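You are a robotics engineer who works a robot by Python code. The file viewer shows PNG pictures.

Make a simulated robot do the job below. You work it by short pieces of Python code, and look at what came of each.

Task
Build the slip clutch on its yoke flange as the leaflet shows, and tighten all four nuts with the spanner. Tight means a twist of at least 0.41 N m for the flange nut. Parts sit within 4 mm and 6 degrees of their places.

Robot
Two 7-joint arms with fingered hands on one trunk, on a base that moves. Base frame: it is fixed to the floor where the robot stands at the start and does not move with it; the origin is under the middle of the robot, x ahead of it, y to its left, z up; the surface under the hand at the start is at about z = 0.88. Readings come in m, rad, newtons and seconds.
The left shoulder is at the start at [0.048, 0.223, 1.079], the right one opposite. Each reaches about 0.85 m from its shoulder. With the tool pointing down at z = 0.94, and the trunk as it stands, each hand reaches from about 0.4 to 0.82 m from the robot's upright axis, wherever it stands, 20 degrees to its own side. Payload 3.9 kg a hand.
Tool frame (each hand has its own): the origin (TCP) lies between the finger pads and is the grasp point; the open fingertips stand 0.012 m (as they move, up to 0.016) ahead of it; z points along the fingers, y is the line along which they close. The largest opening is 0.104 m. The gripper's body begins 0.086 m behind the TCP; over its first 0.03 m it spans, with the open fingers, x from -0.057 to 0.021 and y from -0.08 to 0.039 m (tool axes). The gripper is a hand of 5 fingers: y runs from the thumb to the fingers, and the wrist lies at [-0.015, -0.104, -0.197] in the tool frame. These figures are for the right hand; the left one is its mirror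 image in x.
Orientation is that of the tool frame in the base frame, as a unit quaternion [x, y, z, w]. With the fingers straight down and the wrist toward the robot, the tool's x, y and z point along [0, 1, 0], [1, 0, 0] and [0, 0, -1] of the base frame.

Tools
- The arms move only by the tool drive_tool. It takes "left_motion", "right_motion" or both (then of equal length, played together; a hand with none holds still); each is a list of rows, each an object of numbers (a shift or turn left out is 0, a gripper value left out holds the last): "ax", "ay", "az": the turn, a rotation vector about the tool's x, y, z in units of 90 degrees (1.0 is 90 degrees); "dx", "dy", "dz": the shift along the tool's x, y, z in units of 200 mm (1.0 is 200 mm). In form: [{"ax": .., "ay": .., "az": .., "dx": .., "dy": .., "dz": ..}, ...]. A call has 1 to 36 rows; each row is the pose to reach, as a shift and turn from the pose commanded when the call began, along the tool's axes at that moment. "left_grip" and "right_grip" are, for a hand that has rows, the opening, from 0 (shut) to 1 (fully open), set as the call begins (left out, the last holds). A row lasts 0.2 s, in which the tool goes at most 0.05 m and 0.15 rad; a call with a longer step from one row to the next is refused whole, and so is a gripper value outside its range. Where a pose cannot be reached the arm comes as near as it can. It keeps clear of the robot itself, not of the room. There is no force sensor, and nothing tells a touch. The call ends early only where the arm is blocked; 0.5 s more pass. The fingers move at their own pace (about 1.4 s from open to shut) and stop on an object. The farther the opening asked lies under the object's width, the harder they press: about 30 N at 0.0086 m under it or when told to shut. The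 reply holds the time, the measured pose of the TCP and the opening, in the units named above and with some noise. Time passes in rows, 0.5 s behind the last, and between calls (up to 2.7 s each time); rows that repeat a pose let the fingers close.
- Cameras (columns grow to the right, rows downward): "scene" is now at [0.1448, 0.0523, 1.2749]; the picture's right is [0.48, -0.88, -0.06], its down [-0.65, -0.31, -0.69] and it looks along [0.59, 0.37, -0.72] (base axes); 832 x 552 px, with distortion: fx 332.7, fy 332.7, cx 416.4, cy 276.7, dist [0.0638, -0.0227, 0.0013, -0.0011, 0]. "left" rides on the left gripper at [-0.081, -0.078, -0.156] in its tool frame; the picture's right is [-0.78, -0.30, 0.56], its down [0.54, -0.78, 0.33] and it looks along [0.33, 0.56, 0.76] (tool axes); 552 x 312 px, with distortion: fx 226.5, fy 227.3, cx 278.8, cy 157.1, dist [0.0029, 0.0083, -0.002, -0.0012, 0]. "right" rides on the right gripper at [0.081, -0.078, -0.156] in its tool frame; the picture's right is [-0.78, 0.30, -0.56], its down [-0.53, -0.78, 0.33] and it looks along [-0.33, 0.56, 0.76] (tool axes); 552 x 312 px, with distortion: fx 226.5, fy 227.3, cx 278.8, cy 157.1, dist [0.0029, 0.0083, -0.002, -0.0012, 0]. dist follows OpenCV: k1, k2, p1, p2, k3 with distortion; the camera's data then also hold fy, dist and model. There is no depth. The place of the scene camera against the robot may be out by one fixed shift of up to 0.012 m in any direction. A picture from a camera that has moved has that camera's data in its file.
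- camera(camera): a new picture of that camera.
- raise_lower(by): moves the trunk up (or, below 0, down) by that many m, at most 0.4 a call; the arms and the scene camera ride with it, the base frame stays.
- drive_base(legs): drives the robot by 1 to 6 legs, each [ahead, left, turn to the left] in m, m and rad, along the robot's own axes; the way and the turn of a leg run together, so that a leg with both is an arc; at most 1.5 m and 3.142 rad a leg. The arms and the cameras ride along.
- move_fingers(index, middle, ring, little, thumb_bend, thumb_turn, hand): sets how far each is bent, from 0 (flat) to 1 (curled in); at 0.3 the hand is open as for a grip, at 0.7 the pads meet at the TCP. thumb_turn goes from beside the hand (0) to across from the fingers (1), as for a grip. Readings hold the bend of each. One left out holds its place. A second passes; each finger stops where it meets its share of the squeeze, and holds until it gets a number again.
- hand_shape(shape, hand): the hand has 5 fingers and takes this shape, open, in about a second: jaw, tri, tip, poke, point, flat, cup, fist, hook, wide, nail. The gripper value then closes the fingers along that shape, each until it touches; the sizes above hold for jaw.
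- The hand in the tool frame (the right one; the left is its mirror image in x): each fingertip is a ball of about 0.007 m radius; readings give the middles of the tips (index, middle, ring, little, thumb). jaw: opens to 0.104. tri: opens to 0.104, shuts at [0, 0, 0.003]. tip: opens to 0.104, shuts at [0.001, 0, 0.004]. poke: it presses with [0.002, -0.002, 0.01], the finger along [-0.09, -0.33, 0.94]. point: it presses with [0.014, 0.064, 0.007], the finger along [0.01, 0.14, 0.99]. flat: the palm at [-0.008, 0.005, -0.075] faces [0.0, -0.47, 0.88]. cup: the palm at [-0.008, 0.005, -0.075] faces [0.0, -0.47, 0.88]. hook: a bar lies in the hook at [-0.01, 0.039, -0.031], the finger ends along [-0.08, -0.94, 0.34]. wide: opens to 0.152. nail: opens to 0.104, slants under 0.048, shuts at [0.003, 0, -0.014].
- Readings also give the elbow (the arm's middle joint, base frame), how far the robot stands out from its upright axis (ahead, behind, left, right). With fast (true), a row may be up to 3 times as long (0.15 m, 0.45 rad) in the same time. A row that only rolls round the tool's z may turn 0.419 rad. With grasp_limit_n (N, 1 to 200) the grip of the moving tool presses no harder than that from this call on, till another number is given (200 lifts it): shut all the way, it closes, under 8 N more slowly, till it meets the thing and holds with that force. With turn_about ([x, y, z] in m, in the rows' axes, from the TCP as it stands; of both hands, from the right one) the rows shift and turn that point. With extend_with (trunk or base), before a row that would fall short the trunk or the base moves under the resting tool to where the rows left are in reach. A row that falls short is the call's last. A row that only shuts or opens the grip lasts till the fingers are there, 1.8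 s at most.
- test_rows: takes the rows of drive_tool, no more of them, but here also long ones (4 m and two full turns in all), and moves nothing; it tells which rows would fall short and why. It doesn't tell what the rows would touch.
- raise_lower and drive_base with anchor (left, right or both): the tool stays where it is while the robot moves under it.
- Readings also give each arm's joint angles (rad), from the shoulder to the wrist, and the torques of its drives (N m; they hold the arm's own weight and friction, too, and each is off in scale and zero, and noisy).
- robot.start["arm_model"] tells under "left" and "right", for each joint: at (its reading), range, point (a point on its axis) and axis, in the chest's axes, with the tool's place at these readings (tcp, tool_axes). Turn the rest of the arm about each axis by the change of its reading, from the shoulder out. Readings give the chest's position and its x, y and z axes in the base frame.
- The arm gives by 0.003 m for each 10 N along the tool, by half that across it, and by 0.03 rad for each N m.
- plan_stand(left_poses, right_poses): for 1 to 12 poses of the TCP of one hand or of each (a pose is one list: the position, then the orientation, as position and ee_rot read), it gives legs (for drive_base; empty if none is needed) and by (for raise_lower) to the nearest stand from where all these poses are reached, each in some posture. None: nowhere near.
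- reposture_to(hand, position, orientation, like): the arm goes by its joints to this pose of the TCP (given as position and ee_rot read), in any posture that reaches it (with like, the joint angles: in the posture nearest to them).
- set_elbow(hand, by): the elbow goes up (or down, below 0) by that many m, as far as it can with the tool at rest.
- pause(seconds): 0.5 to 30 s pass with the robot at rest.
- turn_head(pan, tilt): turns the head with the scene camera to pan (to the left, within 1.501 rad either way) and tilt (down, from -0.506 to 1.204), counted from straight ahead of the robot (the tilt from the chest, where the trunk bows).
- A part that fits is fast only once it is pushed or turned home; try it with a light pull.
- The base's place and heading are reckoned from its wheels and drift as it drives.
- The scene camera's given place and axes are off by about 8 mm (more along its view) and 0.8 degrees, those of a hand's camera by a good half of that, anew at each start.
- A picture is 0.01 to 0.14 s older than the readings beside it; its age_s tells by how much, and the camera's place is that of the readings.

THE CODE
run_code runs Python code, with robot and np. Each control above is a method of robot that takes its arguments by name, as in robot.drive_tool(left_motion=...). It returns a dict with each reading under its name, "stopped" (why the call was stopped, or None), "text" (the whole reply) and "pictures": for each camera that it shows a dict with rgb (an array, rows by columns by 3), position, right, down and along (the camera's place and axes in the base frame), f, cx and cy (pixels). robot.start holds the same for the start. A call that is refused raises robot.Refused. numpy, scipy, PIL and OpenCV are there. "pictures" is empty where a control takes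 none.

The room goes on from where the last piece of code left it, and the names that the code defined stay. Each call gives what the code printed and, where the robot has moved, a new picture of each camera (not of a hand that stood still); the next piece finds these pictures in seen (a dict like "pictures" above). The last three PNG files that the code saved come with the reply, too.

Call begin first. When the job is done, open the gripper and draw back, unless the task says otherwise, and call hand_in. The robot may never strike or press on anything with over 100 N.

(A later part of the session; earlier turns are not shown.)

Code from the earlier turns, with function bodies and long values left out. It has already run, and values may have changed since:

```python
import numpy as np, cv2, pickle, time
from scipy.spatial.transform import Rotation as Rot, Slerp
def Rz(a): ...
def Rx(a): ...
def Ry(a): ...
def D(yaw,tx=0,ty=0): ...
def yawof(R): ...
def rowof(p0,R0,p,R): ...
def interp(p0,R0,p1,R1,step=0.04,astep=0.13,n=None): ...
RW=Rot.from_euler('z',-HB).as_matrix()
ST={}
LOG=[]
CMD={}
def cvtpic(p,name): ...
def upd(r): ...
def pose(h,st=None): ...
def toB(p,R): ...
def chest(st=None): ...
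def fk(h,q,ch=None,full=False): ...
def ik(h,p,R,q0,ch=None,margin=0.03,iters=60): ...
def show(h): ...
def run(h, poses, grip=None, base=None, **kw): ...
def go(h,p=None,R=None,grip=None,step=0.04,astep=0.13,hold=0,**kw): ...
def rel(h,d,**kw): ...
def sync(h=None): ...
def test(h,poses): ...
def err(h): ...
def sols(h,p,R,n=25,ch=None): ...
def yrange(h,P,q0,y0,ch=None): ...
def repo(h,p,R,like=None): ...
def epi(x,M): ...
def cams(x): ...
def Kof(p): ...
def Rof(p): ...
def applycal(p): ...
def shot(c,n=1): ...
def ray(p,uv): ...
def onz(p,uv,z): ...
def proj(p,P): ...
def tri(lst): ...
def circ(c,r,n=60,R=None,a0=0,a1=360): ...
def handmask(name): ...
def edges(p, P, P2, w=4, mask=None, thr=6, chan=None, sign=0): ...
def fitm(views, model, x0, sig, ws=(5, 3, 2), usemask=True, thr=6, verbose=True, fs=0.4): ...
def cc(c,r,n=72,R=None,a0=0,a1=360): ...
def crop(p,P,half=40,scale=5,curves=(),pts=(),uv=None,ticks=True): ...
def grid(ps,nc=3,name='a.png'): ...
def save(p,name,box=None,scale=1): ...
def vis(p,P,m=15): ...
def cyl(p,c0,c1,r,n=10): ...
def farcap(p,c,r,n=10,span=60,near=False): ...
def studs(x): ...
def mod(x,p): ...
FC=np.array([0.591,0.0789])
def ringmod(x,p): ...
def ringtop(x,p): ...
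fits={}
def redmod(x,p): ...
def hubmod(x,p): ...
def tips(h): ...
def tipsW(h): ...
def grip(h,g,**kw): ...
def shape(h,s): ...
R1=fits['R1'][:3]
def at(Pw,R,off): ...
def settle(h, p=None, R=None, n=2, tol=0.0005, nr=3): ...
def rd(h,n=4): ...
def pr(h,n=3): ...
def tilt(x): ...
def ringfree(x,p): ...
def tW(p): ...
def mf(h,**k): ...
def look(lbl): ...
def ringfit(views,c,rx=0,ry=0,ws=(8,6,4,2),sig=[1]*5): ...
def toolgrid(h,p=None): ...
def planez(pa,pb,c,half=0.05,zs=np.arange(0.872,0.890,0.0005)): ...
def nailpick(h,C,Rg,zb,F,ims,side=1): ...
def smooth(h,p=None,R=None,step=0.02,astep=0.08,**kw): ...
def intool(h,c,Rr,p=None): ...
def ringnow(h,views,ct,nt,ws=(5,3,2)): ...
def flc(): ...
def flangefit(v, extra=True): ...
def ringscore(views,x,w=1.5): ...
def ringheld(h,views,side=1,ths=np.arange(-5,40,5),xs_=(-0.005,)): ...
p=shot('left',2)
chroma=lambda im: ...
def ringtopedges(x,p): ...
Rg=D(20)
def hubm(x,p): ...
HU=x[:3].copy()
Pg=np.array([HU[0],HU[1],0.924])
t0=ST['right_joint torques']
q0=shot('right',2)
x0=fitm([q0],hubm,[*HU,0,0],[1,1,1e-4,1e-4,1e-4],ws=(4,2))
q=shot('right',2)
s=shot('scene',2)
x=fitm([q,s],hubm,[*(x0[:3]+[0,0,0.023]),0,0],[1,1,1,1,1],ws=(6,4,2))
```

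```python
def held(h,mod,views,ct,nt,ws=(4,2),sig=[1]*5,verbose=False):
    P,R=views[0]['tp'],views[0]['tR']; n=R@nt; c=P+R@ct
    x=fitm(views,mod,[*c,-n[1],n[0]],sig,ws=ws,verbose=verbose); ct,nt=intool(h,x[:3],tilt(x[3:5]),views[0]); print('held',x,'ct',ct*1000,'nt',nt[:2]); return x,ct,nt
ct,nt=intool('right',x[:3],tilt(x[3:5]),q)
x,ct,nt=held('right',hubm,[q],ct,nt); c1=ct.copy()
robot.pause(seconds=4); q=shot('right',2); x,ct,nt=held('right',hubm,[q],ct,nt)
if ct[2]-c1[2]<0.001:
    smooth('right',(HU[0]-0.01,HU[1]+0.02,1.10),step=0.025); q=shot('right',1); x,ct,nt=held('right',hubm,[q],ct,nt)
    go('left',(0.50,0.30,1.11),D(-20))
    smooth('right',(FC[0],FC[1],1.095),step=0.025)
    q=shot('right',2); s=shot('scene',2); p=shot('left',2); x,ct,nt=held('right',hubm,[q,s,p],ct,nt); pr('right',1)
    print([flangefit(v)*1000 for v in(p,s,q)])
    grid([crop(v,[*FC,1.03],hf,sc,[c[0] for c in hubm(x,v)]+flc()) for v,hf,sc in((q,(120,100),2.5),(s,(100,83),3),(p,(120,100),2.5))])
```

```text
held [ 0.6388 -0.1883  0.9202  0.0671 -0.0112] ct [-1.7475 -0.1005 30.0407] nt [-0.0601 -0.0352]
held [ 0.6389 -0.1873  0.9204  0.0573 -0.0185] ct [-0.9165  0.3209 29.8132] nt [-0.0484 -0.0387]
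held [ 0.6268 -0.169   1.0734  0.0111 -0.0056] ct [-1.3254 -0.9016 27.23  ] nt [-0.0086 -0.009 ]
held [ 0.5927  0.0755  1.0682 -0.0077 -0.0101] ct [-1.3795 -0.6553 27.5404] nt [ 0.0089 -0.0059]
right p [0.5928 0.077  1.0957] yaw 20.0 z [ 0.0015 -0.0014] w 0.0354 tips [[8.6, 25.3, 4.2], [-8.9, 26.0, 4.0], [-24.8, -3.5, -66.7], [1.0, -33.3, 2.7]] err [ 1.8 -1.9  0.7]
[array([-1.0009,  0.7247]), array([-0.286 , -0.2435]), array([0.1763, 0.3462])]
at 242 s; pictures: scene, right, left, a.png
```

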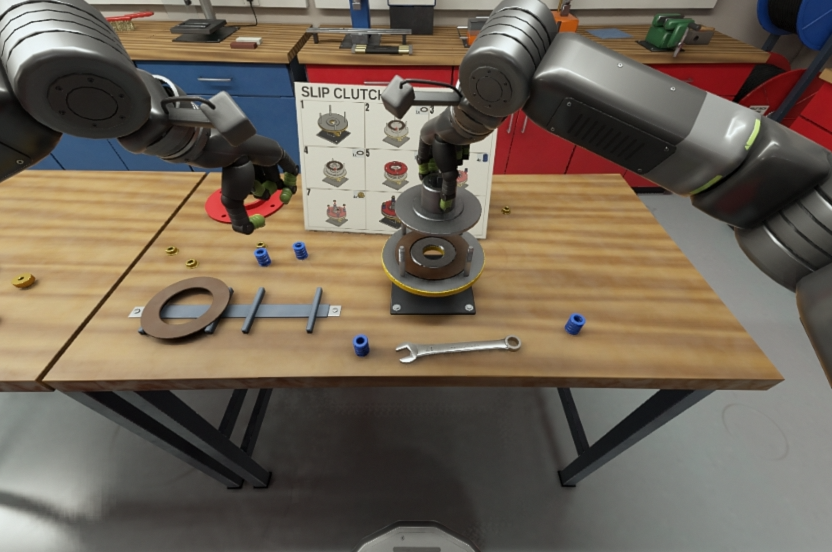

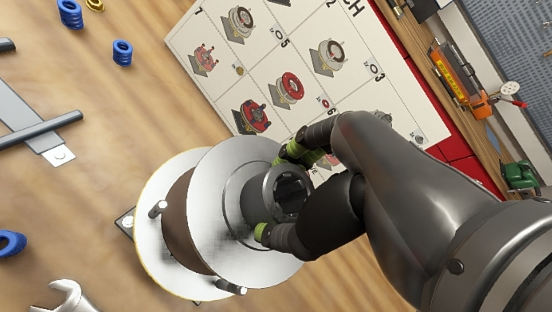

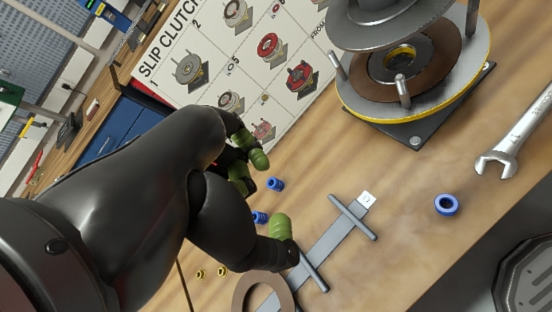

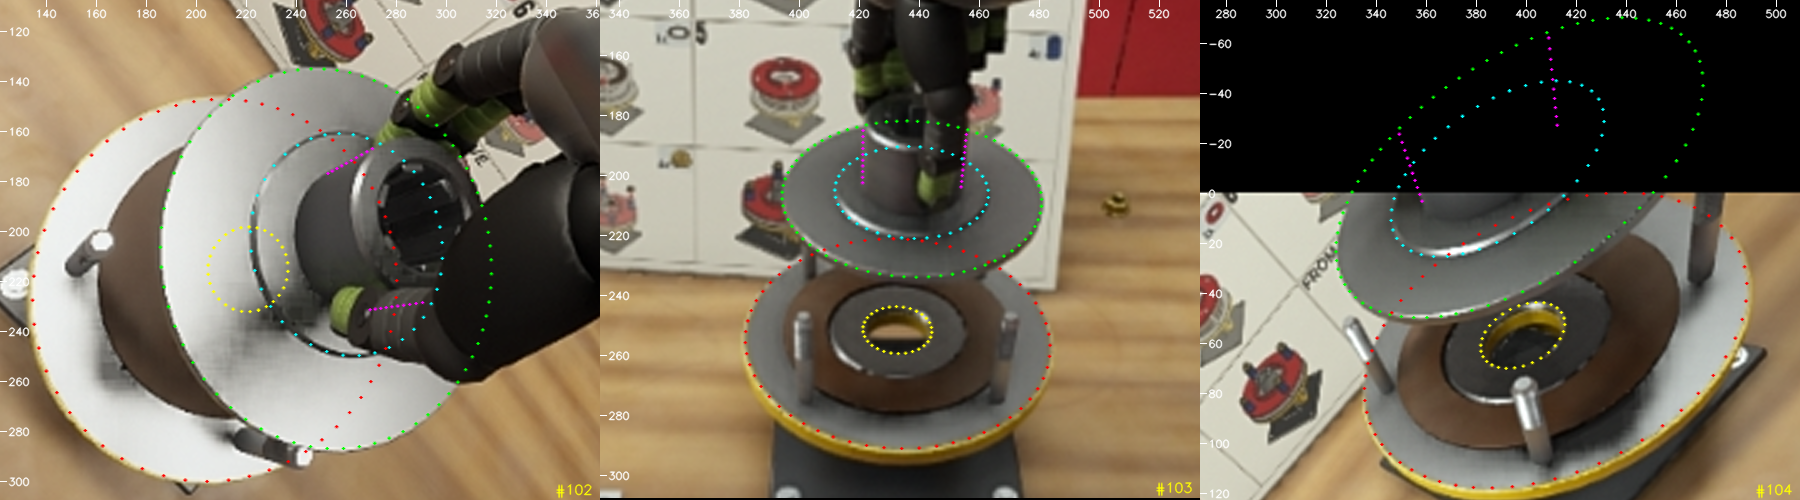

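```python
for z in(1.045,1.02,0.997,0.992):
    smooth('right',CMD['right'][0]+np.array([*FC,z])-x[:3],step=0.008)
    q=shot('right',2); s=shot('scene',2); p=shot('left',2); x,ct,nt=held('right',hubm,[q,s,p],ct,nt); print([(flangefit(v)*1000).round(1) for v in(p,s,q)],ST['right_joint torques'][:3])
    if np.linalg.norm(x[:2]-FC)>0.003: break
grid([crop(v,[*FC,0.99],hf,sc,[c[0] for c in hubm(x,v)]+flc()[1:]) for v,hf,sc in((q,(120,100),2.5),(s,(75,62),4),(p,(100,83),3))])
```

```text
held [ 0.5895  0.0778  1.0443 -0.0099 -0.0137] ct [-2.5729 -0.8912 27.1345] nt [ 0.0131 -0.0113]
[array([-1. ,  0.7]), array([-0.3, -0.2]), array([-0.3, -0.4])] [24.59, -0.8, 11.55]
held [ 0.592   0.0791  1.02   -0.0201 -0.0228] ct [-3.0286 -1.1618 28.281 ] nt [ 0.0249 -0.0136]
[array([-1. ,  0.9]), array([-0.1, -0.2]), array([0.2, 0.3])] [25.07, -1.1, 11.45]
held [ 0.5918  0.0785  0.996  -0.026  -0.0316] ct [-3.5925  0.824  28.234 ] nt [ 0.0316 -0.0235]
[array([-1. ,  0.9]), array([-0.3, -0.1]), array([ 0.4, -0.7])] [25.01, -0.42, 11.77]
held [ 0.5909  0.0792  0.9922 -0.0279 -0.0373] ct [-3.2336 -1.1339 27.2571] nt [ 0.0354 -0.0282]
[array([-1. ,  0.8]), array([-0.3, -0.1]), array([ 0.4, -1. ])] [24.77, -0.14, 11.49]
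at 247 s; pictures: scene, right, a.png
```

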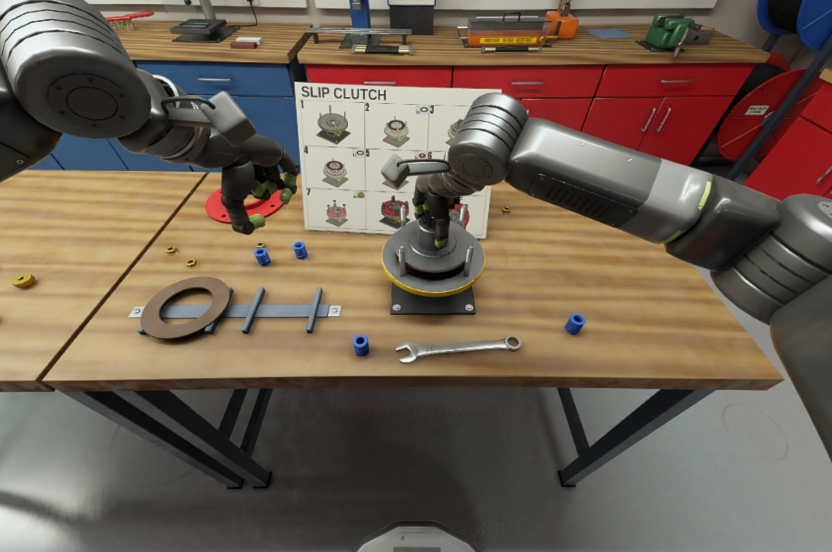

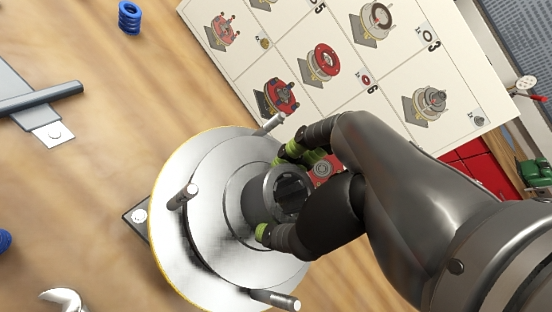

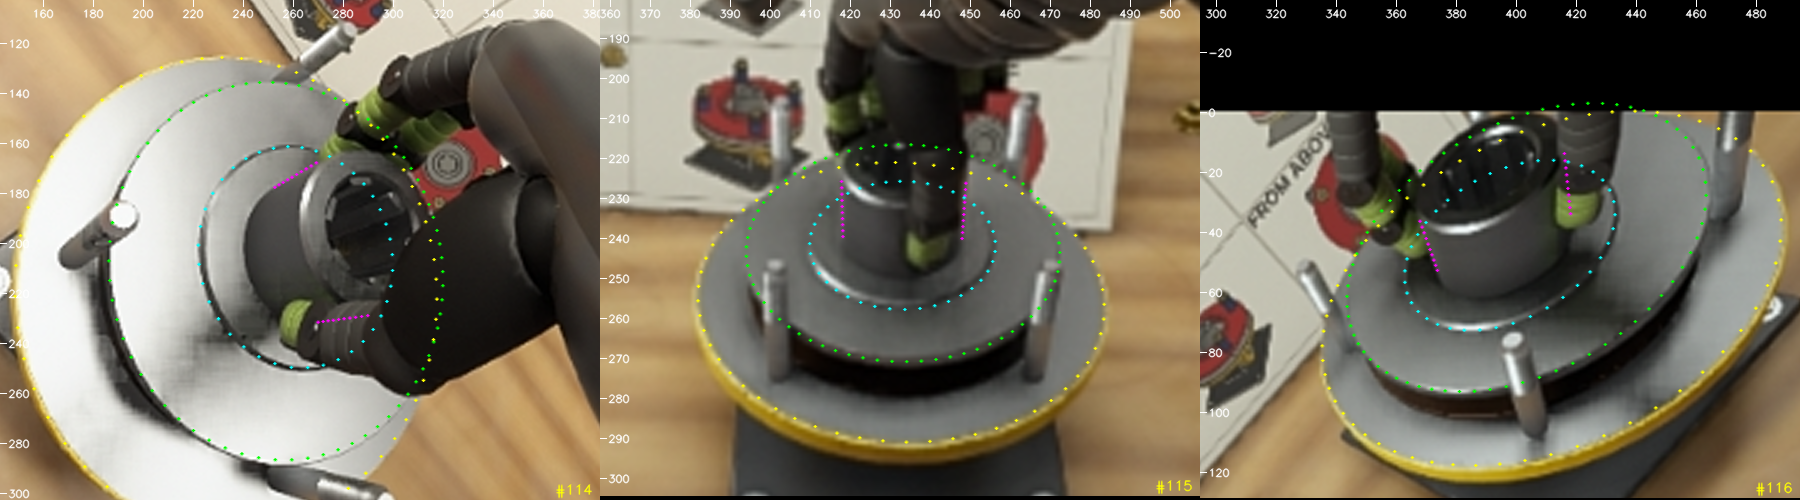

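```python
def feel(h,n=3):
    T=[];ps=[]
    for k in range(n):
        upd(robot.camera(camera=h)); T.append(ST[h+'_joint torques']); ps.append(pose(h)[0])
    return np.mean(ps,0),np.mean(T,0)
Pm,T0=feel('right')
for i in range(14):
    rel('right',[0,0,-0.002]); P,T=feel('right')
    print('cmd %.4f z %.4f disc %.4f'%(CMD['right'][0][2],P[2],P[2]-ct[2]),P[:2],(T-T0).round(1))
    if T[0]-T0[0]<-7: break
q=shot('right',2); s=shot('scene',2); p=shot('left',2); x,ct2,nt2=held('right',hubm,[q,s,p],ct,nt)
grid([crop(v,[*FC,0.99],hf,sc,[c[0] for c in hubm(x,v)]) for v,hf,sc in((q,(120,100),2.5),(s,(75,62),4),(p,(100,83),3))])
```

```text
cmd 1.0186 z 1.0186 disc 0.9913 [0.5903 0.0818] [ 0.1 -1.2  0.2 -0.1  0.1  0.  -0.1]
cmd 1.0166 z 1.0171 disc 0.9898 [0.5909 0.0825] [-0.3 -1.1  0.2  0.2  0.  -0.   0. ]
cmd 1.0146 z 1.0147 disc 0.9874 [0.59   0.0835] [ 0.  -0.9  0.1  0.   0.   0.   0. ]
cmd 1.0126 z 1.0129 disc 0.9856 [0.5902 0.0819] [ 0.1 -0.2  0.2  0.   0.   0.  -0. ]
cmd 1.0106 z 1.0118 disc 0.9845 [0.5913 0.0828] [-1.7 -0.9 -0.9  0.1  0.4 -0.2 -0. ]
cmd 1.0086 z 1.0100 disc 0.9827 [0.5908 0.081 ] [-3.5 -1.3 -2.5  0.2  1.  -0.7 -0.1]
cmd 1.0066 z 1.0061 disc 0.9788 [0.5912 0.0814] [-1.  -0.6 -0.5  1.1  0.7 -0.5  0. ]
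cmd 1.0046 z 1.0059 disc 0.9786 [0.5913 0.0814] [-1.2 -1.6 -0.3  0.4  0.7 -0.4 -0.1]
cmd 1.0026 z 1.0042 disc 0.9769 [0.5912 0.0818] [-1.2 -1.5 -0.5  0.4  0.6 -0.4 -0. ]
cmd 1.0006 z 1.0016 disc 0.9743 [0.5908 0.0819] [-2.2 -0.9 -1.2  1.3  0.9 -0.5 -0. ]
cmd 0.9986 z 1.0011 disc 0.9738 [0.591 0.082] [-3.5 -0.9 -1.8  1.1  1.  -0.6 -0. ]
cmd 0.9966 z 0.9999 disc 0.9726 [0.5923 0.0824] [-5.5 -1.5 -3.4 -0.1  0.9 -0.7 -0.2]
cmd 0.9946 z 0.9997 disc 0.9724 [0.5923 0.0824] [-7.3 -1.4 -4.9 -0.1  1.2 -1.  -0.2]
held [ 0.5919  0.0778  0.973  -0.0025 -0.0193] ct [-4.2534 -1.9588 26.6544] nt [ 0.0107 -0.0137]
at 253 s; pictures: scene, right, a.png
```

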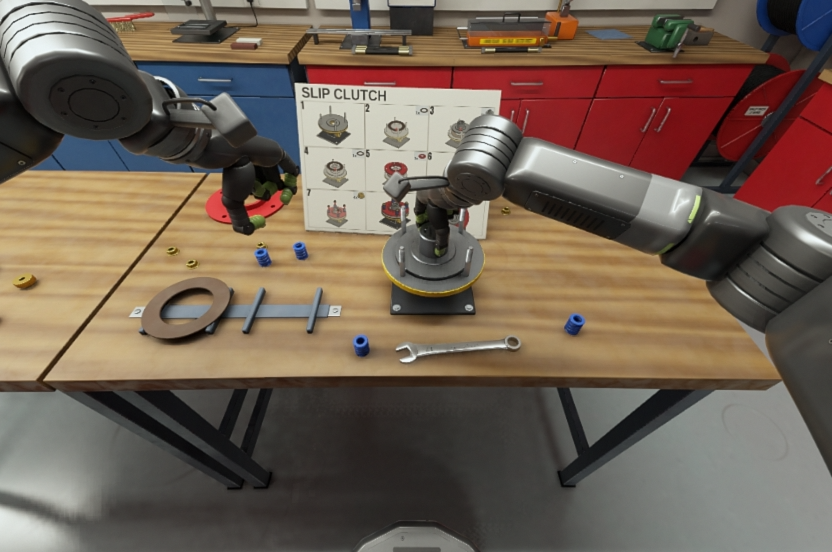

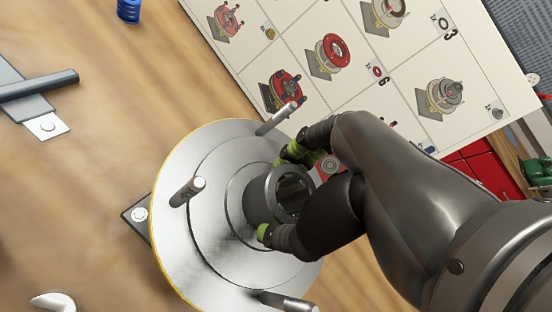

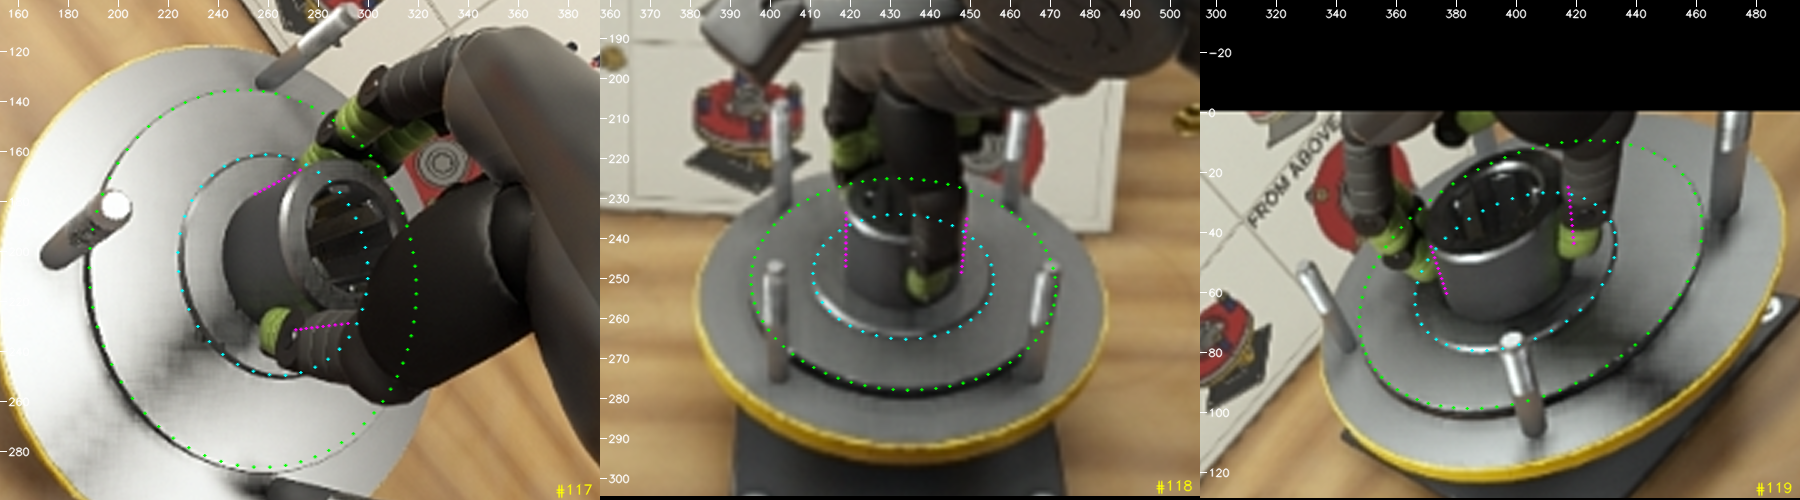

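```python
grip('right',0.66,hold=3); rel('right',[0,0,0.10],step=0.015); go('right',(0.51,-0.13,1.12),D(15,-10))
q=shot('right',2); s=shot('scene',2); p=shot('left',2)
x=fitm([q,s,p],hubm,[*FC,0.974,0,0],[1]*5,ws=(3,2)); HUBZ=x[2]
Rg=D(-5); grip('left',0.36,grasp_limit_n=8)
go('left',(0.45,0.50,1.05),Rg); go('left',(0.44,0.51,0.95),Rg)
p=shot('left',2); s=shot('scene',2)
x=fitm([p,s],ringtop,[*R1[:2],0.8975,0.070,0.0428],[1,1,1e-5,1e-5,1e-5],ws=(6,4,2),thr=4); R1=x[:3]
ims=[]; p=nailpick('left',R1,Rg,0.8962,9,ims); s=shot('scene')
x,ct,nt=ringheld('left',[p,s],ths=[0,5,10,15])
grid(ims,5)
grid([crop(p,x[:3],(140,110),2,[c[0] for c in ringfree(x,p)],tipsW('left')),crop(s,x[:3],(70,55),4,[c[0] for c in ringfree(x,p)],tipsW('left'))],2,'b.png')
```

```text
fit [ 0.592   0.0801  0.9737 -0.0057  0.0002] n 338 med 0.44 in 0.69
fit [0.5211 0.5253 0.8975 0.07   0.0428] n 173 med 0.45 in 0.77
left p [0.4658 0.5317 0.8826] yaw -5.0 z [ 0.0028 -0.0077] w 0.0370 tips [[-1.0, 26.0, -13.7], [9.2, -4.0, -48.2], [25.1, -6.8, -55.1], [-1.3, -27.2, -14.0]] err [ 0.1 -0.1  1.2]
left p [0.4658 0.5317 0.8826] yaw -5.0 z [ 0.0028 -0.0077] w 0.0370 tips [[-1.0, 26.0, -13.7], [9.2, -4.0, -48.2], [25.1, -6.8, -55.1], [-1.3, -27.2, -14.0]] err [ 0.1 -0.1  1.2]
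left p [0.4656 0.5316 0.8826] yaw -5.0 z [ 0.0028 -0.0077] w 0.0197 tips [[-3.3, 17.1, -13.3], [7.5, -4.0, -55.7], [25.7, -6.9, -62.3], [-1.5, -19.9, -14.7]] err [-0.1 -0.2  1.2]
left p [0.4651 0.5336 0.8871] yaw -5.0 z [ 0.0017 -0.0061] w 0.0195 tips [[-1.9, 16.8, -13.0], [7.9, -2.5, -59.5], [25.4, -5.9, -65.4], [-1.5, -19.9, -14.7]] err [-0.7  1.8  0.7]
left p [0.466  0.5327 0.892 ] yaw -5.0 z [ 0.0017 -0.0061] w 0.0195 tips [[-3.1, 17.1, -13.7], [7.9, -2.5, -59.5], [25.6, -3.4, -65.1], [-1.5, -19.9, -14.7]] err [0.3 0.9 0.6]
left p [0.465  0.5334 0.9052] yaw -5.0 z [ 0.0017 -0.0061] w 0.0199 tips [[-3.1, 17.1, -13.7], [7.9, -2.5, -59.5], [25.6, -3.4, -65.1], [-3.5, -19.1, -14.8]] err [-0.8  1.6  1.8]
score 152 [0.5196 0.5265 0.915  0.0098 0.0887] [-0.0022  0.055  -0.0097] [-0.008   0.0913 -0.9958]
at 273 s; pictures: scene, right, left, a.png, b.png
```

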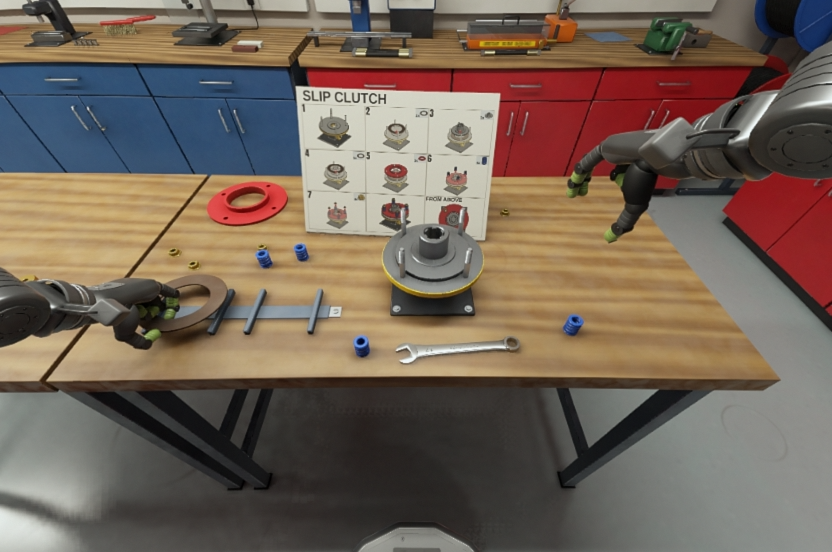

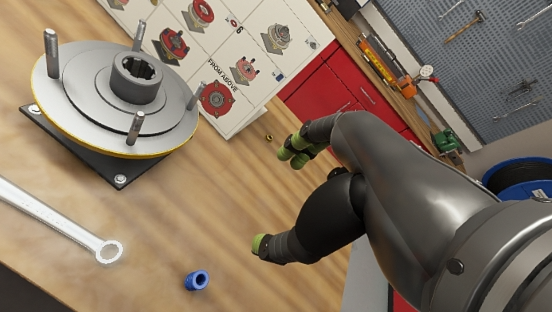

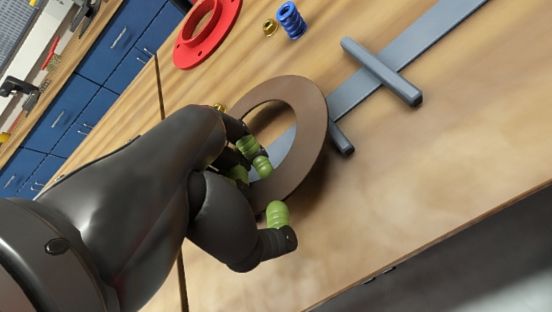

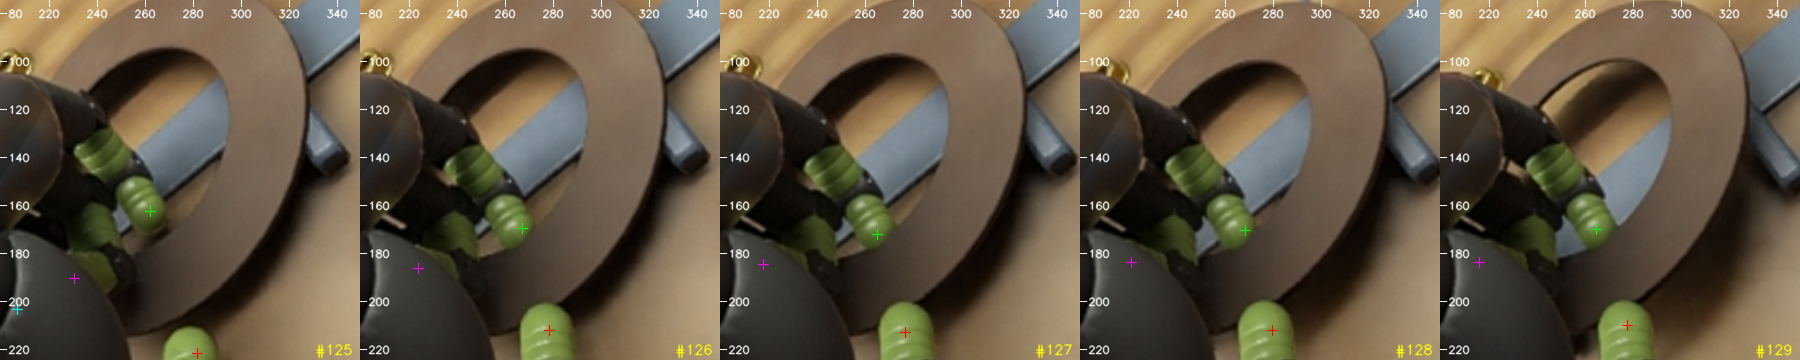

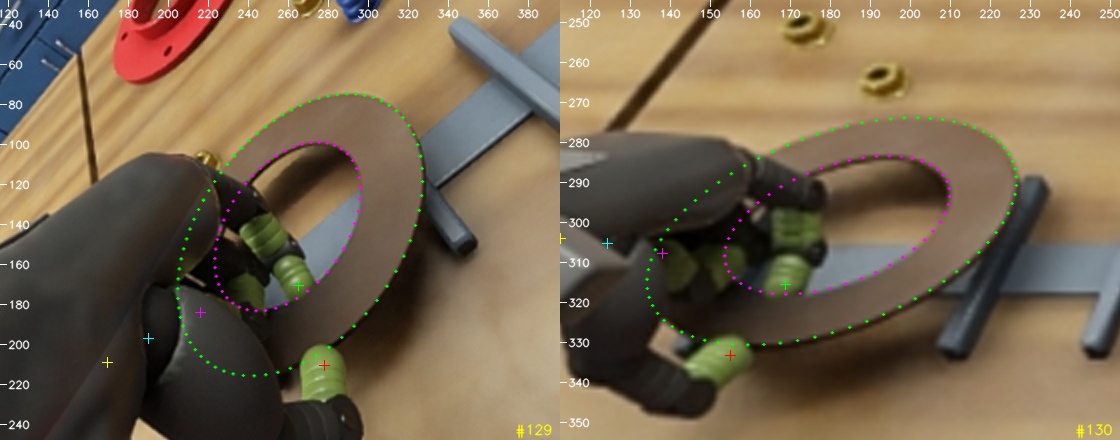

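```python
smooth('left',CMD['left'][0]+[0,0,0.035],step=0.012)
smooth('left',(0.49,0.31,0.945),step=0.025)
p=shot('left'); s=shot('scene'); x,ct,nt=ringheld('left',[p,s],ths=[5,10,15,20])
if nt[1]<0.25:
    smooth('left',(0.50,0.29,1.065),step=0.02)
    p=shot('left'); s=shot('scene'); x,ct,nt=ringheld('left',[p,s],ths=[5,10,15,20])
if nt[1]<0.25:
    smooth('left',(FC[0]-0.054,FC[1]+0.007,1.062),step=0.025)
    p=shot('left',2); s=shot('scene',2); q=shot('right',2); x,ct,nt=ringheld('left',[p,s,q],ths=[5,10,15,20]); pr('left',1)
grid([crop(v,x[:3],hf,sc,[c[0] for c in ringfree(x,v)]) for v,hf,sc in((p,(120,100),2.5),(s,(100,83),3),(q,(120,100),2.5))])
```

```text
score 121 [0.5411 0.3032 0.9616 0.0298 0.0191] [-0.003   0.052  -0.0174] [-0.034   0.0238 -0.9991]
score 114 [0.5542 0.2825 1.0775 0.012  0.0135] [-0.0017  0.0547 -0.014 ] [-0.0167  0.0167 -0.9997]
score 150 [0.5929 0.0792 1.0734 0.0095 0.0565] [-0.0027  0.056  -0.0132] [-0.0102  0.0566 -0.9983]
left p [0.5374 0.0866 1.0602] yaw -5.0 z [-0.0011 -0.0056] w 0.0200 tips [[-3.6, 16.5, -13.3], [7.9, -2.5, -59.5], [25.6, -3.4, -65.1], [-1.8, -19.0, -14.1]] err [ 0.4  0.7 -1.8]
at 284 s; pictures: scene, left, a.png
```

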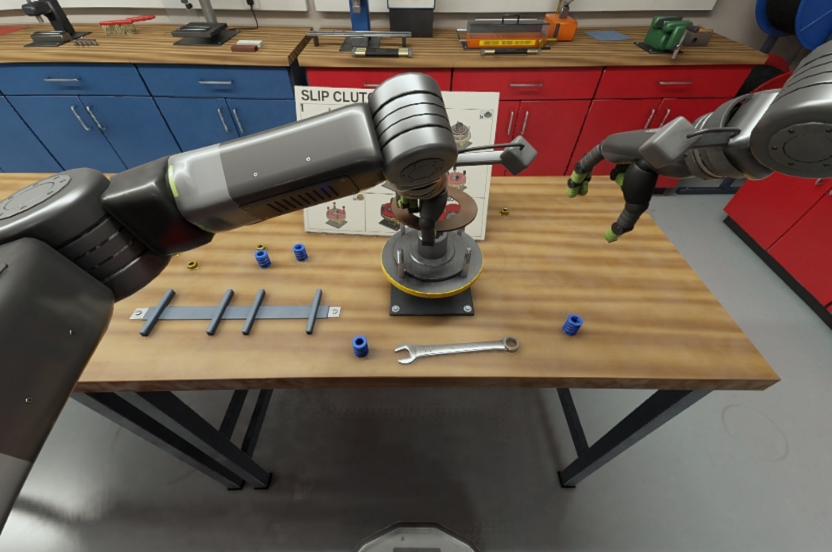

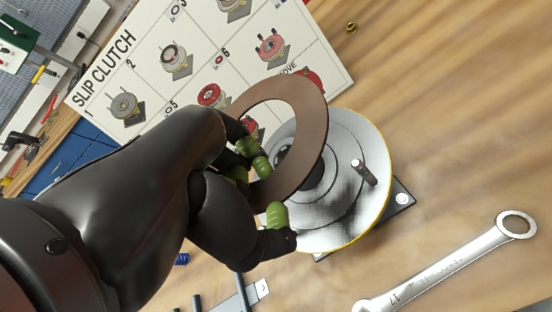

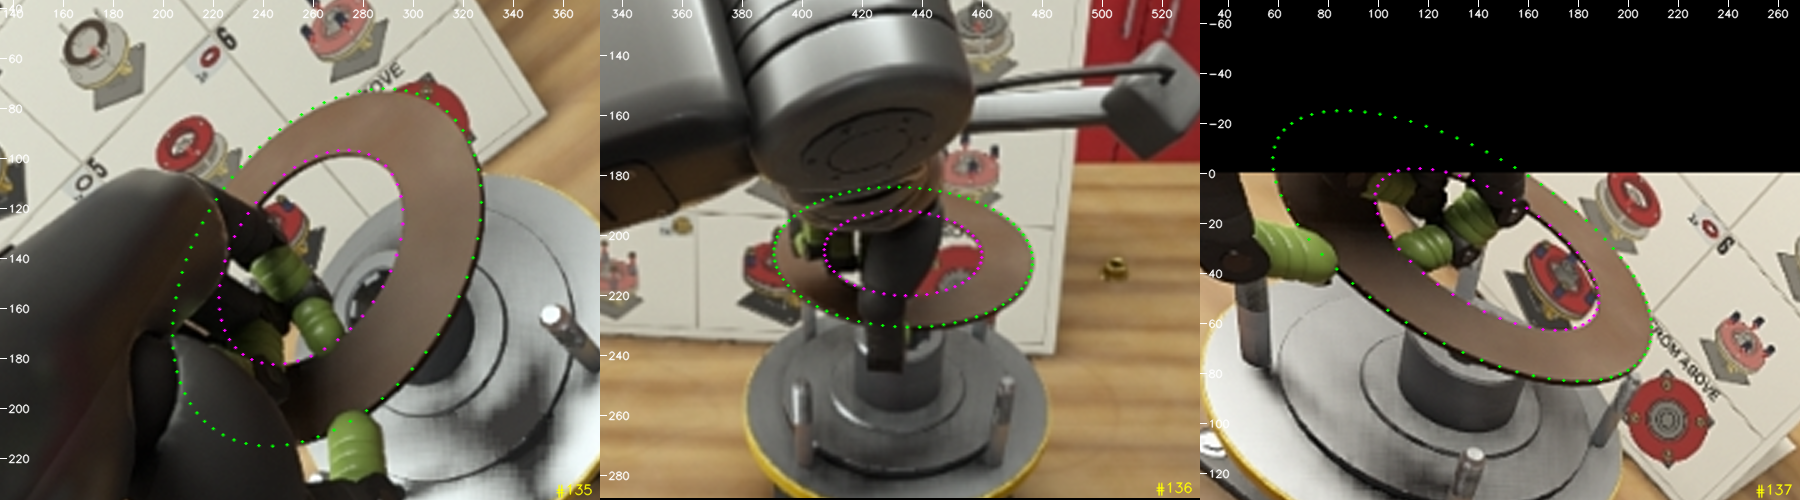

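```python
Rp=D(-3,9); print(Rp[:,1])
tgt=np.array([0.5917,0.0793])
smooth('left',at([*tgt,1.05],Rp,ct),Rp,astep=0.05,step=0.012)
for z in(1.04,1.028):
    p=shot('left',2); s=shot('scene',2); q=shot('right',2); x,ct,nt=ringheld('left',[p,s,q],ths=[0,5,10,15]); pr('left',1)
    smooth('left',CMD['left'][0]+np.array([*tgt,z])-x[:3],step=0.006)
p=shot('left',2); s=shot('scene',2); q=shot('right',2); x,ct,nt=ringheld('left',[p,s,q],ths=[0,5,10,15]); pr('left',1); print([(flangefit(v)*1000).round(1) for v in(p,s,q)])
grid([crop(v,x[:3],hf,sc,[c[0] for c in ringfree(x,v)]) for v,hf,sc in((p,(120,100),2.5),(s,(75,62),4),(q,(100,83),3))])
```

```text
[ 0.9863 -0.0517 -0.1564]
score 185 [0.5907 0.0797 1.0496 0.0316 0.2123] [-0.003   0.0542 -0.0136] [-0.0151  0.0589 -0.9981]
left p [0.5353 0.0856 1.0446] yaw -2.8 z [-0.1536  0.0134] w 0.0200 tips [[-3.6, 16.5, -13.3], [7.9, -2.5, -59.5], [25.6, -3.4, -65.1], [-1.8, -19.0, -14.1]] err [ 0.7  0.6 -1.1]
score 193 [0.5911 0.0792 1.0419 0.0458 0.2022] [-0.0029  0.0523 -0.0152] [-0.0297  0.0496 -0.9983]
left p [0.5374 0.0849 1.035 ] yaw -2.8 z [-0.1536  0.0134] w 0.0196 tips [[-2.8, 16.9, -13.9], [7.9, -2.5, -59.5], [25.6, -3.4, -65.1], [-2.1, -20.0, -13.1]] err [ 1.8  0.3 -1.1]
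score 192 [0.5929 0.0802 1.0263 0.0351 0.197 ] [-0.0025  0.0567 -0.0141] [-0.0193  0.0438 -0.9989]
left p [0.5349 0.0857 1.0212] yaw -2.8 z [-0.1536  0.0134] w 0.0196 tips [[-2.8, 16.9, -13.9], [7.9, -2.5, -59.5], [25.6, -3.4, -65.1], [-2.1, -20.0, -13.1]] err [-1.2  1.  -1. ]
[array([-0.4,  0.2]), array([ 0.1, -0.2]), array([0.3, 0. ])]
at 288 s; pictures: scene, left, a.png
```

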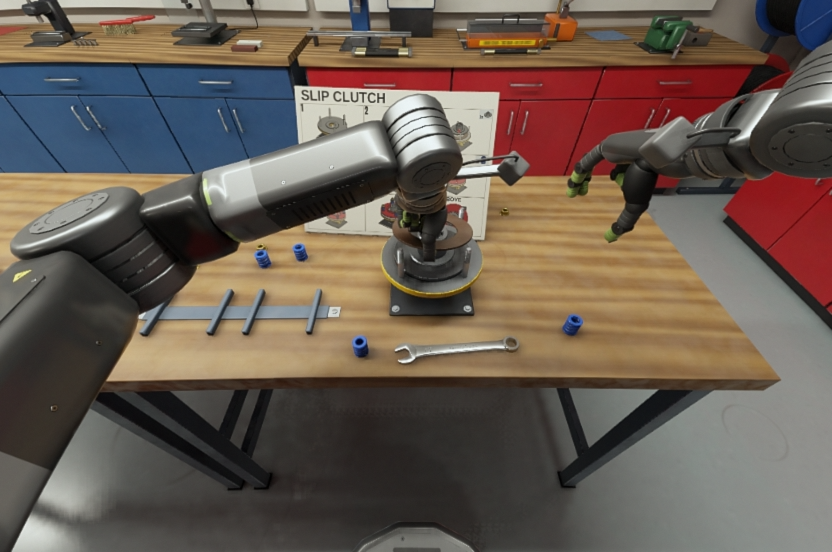

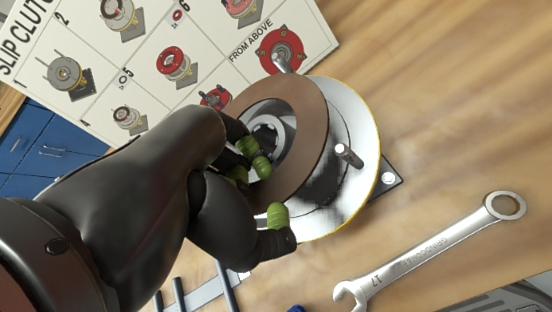

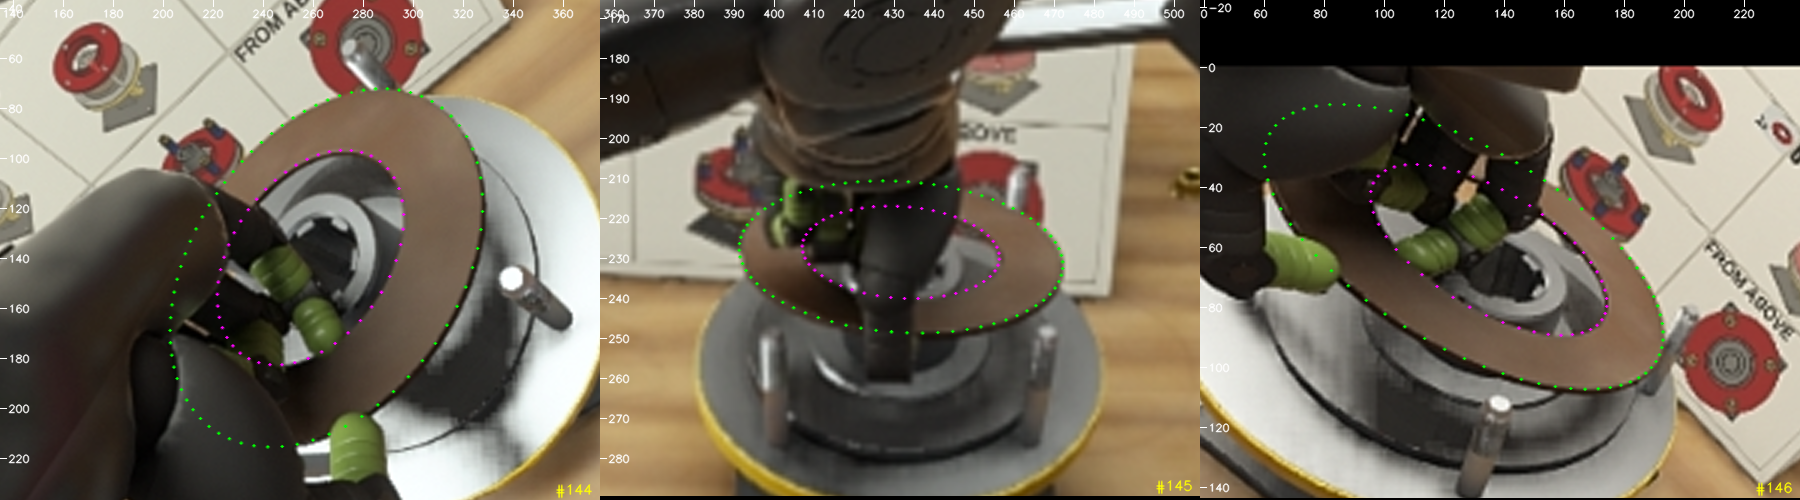

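```python
rel('left',[0,-0.0005,-0.002]); Pm,T0=feel('left')
for i in range(9):
    rel('left',[0,0,-0.0015]); P,T=feel('left',2)
    print('cmd %.4f z %.4f'%(CMD['left'][0][2],P[2]),P[:2],(T-T0).round(1))
    if T[0]-T0[0]<-1.2: rel('left',[0,0,0.003]); break
p=shot('left',2); s=shot('scene',2); q=shot('right',2); x,ct,nt=ringheld('left',[p,s,q],ths=[0,5,10,15]); pr('left',1)
if np.linalg.norm(x[:2]-tgt)<0.0025:
    grip('left',0.38,hold=4)
    rel('left',[0,0,0.05],step=0.015); go('left',(0.52,0.24,1.13),D(-15))
    p=shot('left',2); s=shot('scene',2); q=shot('right',2)
    x=fitm([p,s,q],ringtopedges,[*FC,0.9775],[1]*3,ws=(4,3,2),thr=3)
grid([crop(v,[*FC,0.98],hf,sc) for v,hf,sc in((p,(75,62),4),(s,(60,50),5),(q,(75,62),4))])
```

```text
cmd 1.0187 z 1.0184 [0.5365 0.0849] [ 0.2  0.3  0.2  0.3  0.  -0.   0.1]
cmd 1.0172 z 1.0150 [0.5364 0.0843] [ 0.1  0.5  0.4  0.2  0.1 -0.1  0.1]
cmd 1.0157 z 1.0143 [0.5365 0.0859] [ 0.2  0.2  0.2  0.   0.1 -0.1  0.1]
cmd 1.0142 z 1.0140 [0.5368 0.0858] [-1.1  0.5 -0.4  0.1  0.2 -0.   0.1]
cmd 1.0127 z 1.0147 [0.5355 0.0851] [-1.9  1.  -1.3 -0.   0.3 -0.5 -0. ]
score 165 [0.5929 0.0805 1.0202 0.0381 0.1809] [-0.0028  0.0548 -0.0141] [-0.0235  0.0307 -0.9993]
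left p [0.5368 0.0862 1.0146] yaw -2.8 z [-0.1509  0.013 ] w 0.0198 tips [[-3.1, 16.9, -14.7], [7.9, -2.5, -59.5], [25.6, -3.4, -65.1], [-2.1, -20.0, -13.1]] err [ 0.7  1.9 -1.1]
fit [0.5908 0.0796 0.9787] n 149 med 0.43 in 0.68
at 296 s; pictures: scene, left, a.png
```

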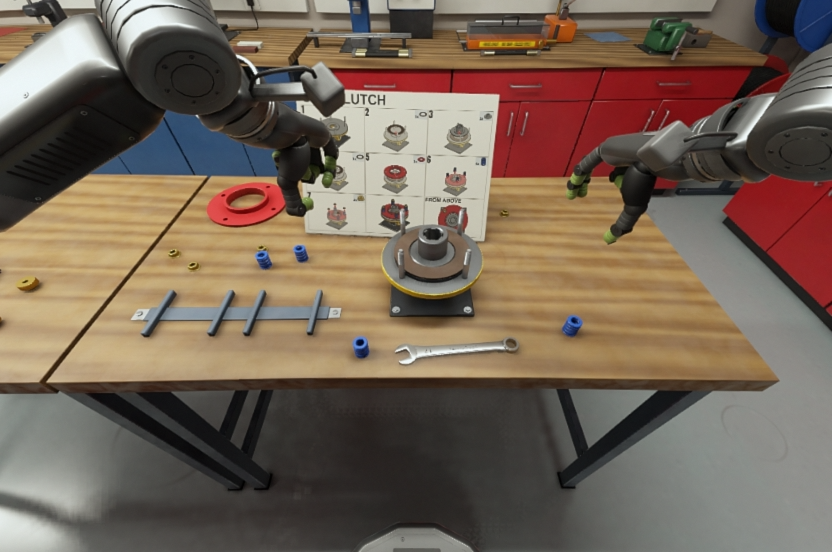

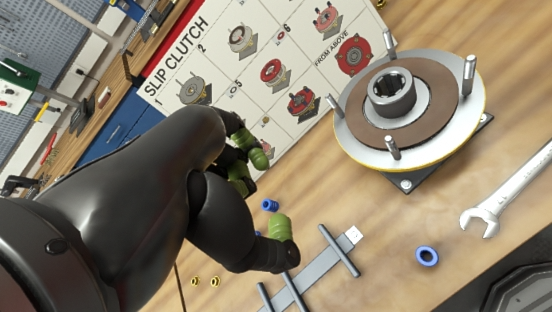

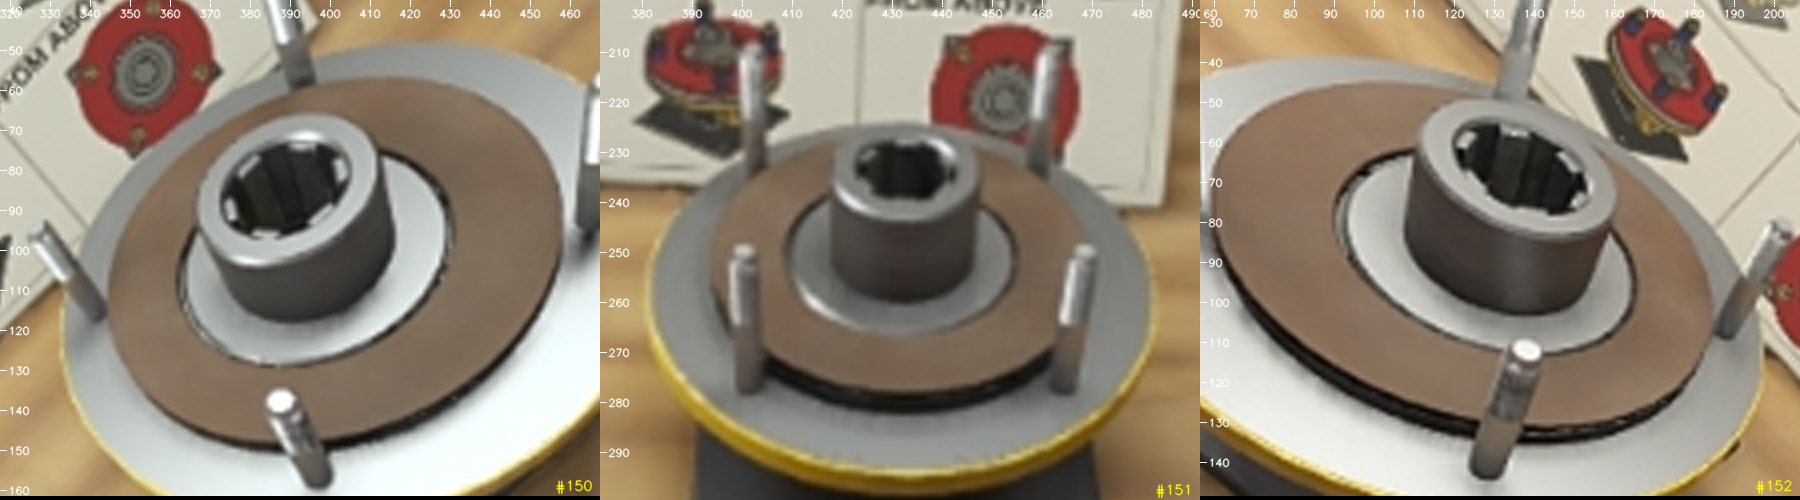

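```python
lib='''
TW=np.zeros(3)
def cvtpic(p,name):
    q=dict(p)
    for k in('position','right','down','along'): q[k]=RW@np.array(p[k])
    q['position']=q['position']+TW
    q['name']=name; q['st']=dict(ST); return q
def pose(h,st=None):
    st=st or ST
    return RW@np.array(st[h+'_position'])+TW,RW@Rot.from_quat(st[h+'_ee_rot']).as_matrix()
def toB(p,R): return [float(x) for x in RW.T@(np.array(p)-TW)],[float(x) for x in Rot.from_matrix(RW.T@R).as_quat()]
def chest(st=None):
    st=st or ST
    return RW@np.array(st['chest position'])+TW,RW@np.array(st['chest axes']).T
def basew():
    x,y,a=ST['robot x, y, heading']; p=RW@[x,y,0]+TW; return np.array([p[0],p[1],a+np.arctan2(RW[1,0],RW[0,0])])
def corr(dx,dy,da,about):
    # things seen at X are really at Rz(da)(X-about)+about+d
    global RW,TW
    Rc=Rot.from_euler('z',da).as_matrix(); ab=np.array([*about[:2],0]); f=lambda X:Rc@(X-ab)+ab+[dx,dy,0]
    RW=Rc@RW; TW=f(TW)
    for h in CMD: CMD[h]=(f(CMD[h][0]),Rc@CMD[h][1])
def drive(du,dv,da=0):
    b=basew(); d=Rot.from_euler('z',-b[2]).as_matrix()@[du,dv,0]
    r=upd(robot.drive_base(legs=[[float(d[0]),float(d[1]),float(da)]])); sync(); print('drive',r['stopped'],basew()); return r
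'''
open('lib4.py','w').write(lib); exec(lib)
print(basew(),ST['stands out'])
RP=fits['RP'][:3]
for yaw in(0,-20,20):
    a,b=toB([*RP[:2],0.895],D(yaw)); print(robot.plan_stand(left_poses=[a+b])['text'])
c,C=chest()
for du,dv in((0.05,0.2),(0.08,0.2),(0.1,0.15),(0.12,0.1)):
    print(du,dv,[np.round(ik('left',np.array([*RP[:2],z]),D(yaw),ST['left_joint angles'],(c+[du,dv,0],C),iters=100)[0][3],2) for z,yaw in((0.895,0),(0.895,-20),(0.895,20),(1.0,0))])
# plate holes
Vv=[LOG[i] for i in(4,5,6,1,22,24,25)]
X=onz(LOG[5],(366.5,44),0.887); print(X,np.degrees(np.arctan2(*(X-RP)[[1,0]])),np.linalg.norm(X-RP))
def holes(x): return [np.array([x[0]+x[2]*np.cos(np.radians(x[3]*100+a)),x[1]+x[2]*np.sin(np.radians(x[3]*100+a)),x[5]]) for a in(0,90,180,270)]
xh=fitm(Vv,lambda x,p:[cc(c,x[4],12) for c in holes(x)],[*RP[:2],0.0783,np.degrees(np.arctan2(*(X-RP)[[1,0]]))/100,0.006,0.887],[1]*6,ws=(2,1.5))
```

```text
[0.0275 0.1016 0.    ] [0.554, 0.353, 0.503, 0.583]
legs: [[0.225, 0.075, 0.0]]
by: -0.1
legs: [[0.3, 0.075, 0.0]]
by: 0.0
legs: [[0.225, 0.075, 0.0]]
by: -0.1
0.05 0.2 [np.float64(0.12), np.float64(0.36), np.float64(0.12), np.float64(0.09)]
0.08 0.2 [np.float64(0.06), np.float64(0.36), np.float64(0.36), np.float64(0.22)]
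0.1 0.15 [np.float64(0.13), np.float64(0.36), np.float64(0.22), np.float64(0.45)]
0.12 0.1 [np.float64(0.45), np.float64(0.36), np.float64(0.55), np.float64(0.62)]
[0.8412 0.4712 0.887 ] -111.3408349317947 0.07838843783704305
fit [ 0.8715  0.5452  0.0783 -1.1135  0.0049  0.8859] n 316 med 0.09 in 1.00
at 296 s; pictures: scene
```

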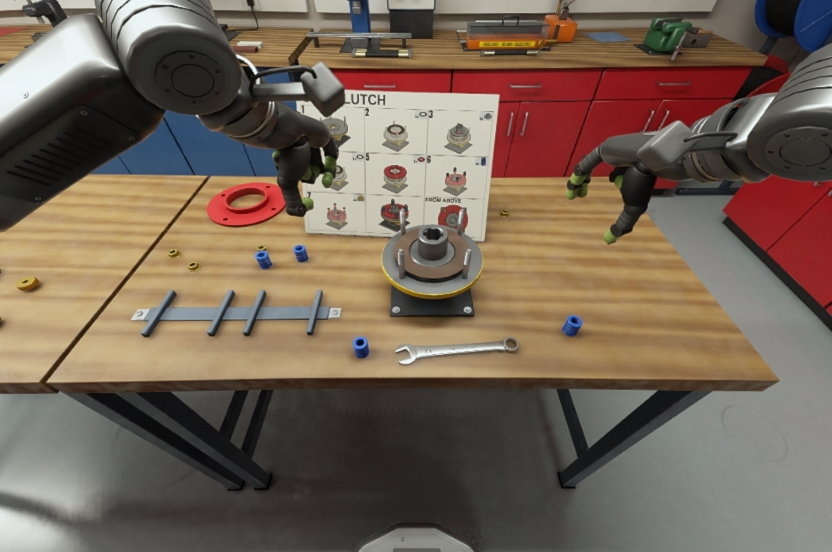

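```python
go('right',(0.36,-0.33,1.22),D(10)); go('left',(0.45,0.33,1.22),D(-10))
shape('left','wide'); grip('left',0.85,grasp_limit_n=40)
drive(0,0.2); drive(0.12,0)
r=upd(robot.raise_lower(by=-0.10)); sync(); print(r['stopped'],chest()); show('left'); show('right')
upd(robot.turn_head(pan=0.0,tilt=0.6))
s=shot('scene',2)
print(test('left',[(np.array([*RP[:2],0.895]),D(0))]))
```

```text
drive None [ 0.0303  0.3078 -0.005 ]
drive None [ 0.1492  0.3078 -0.005 ]
None (array([0.1487, 0.3079, 1.105 ]), array([[ 0.9945,  0.0069,  0.1045],
       [-0.0067,  1.    , -0.0014],
       [-0.1045,  0.0008,  0.9945]]))
left p [0.5686 0.534  1.121 ] yaw -10.1 z [ 0.0024  0.0038 -1.    ] w 0.1291 q [ 1.62  0.89 -0.67  2.09  1.4  -1.96  0.84] elb [0.409 0.777 1.107]
right p [ 0.4744 -0.124   1.1232] yaw 9.6 z [ 0.0013 -0.0015 -1.    ] w 0.07 q [ 1.23  1.76 -0.4   2.    1.86 -1.55  0.2 ] elb [ 0.145 -0.235  1.139]
every row is in reach
left fingertips at the last pose, as now bent (base frame): [[0.748, 0.785, 0.897], [0.743, 0.801, 0.896], [0.739, 0.817, 0.901], [0.732, 0.832, 0.921], [0.609, 0.75, 0.899]]
at 309 s; pictures: scene, right, left
```

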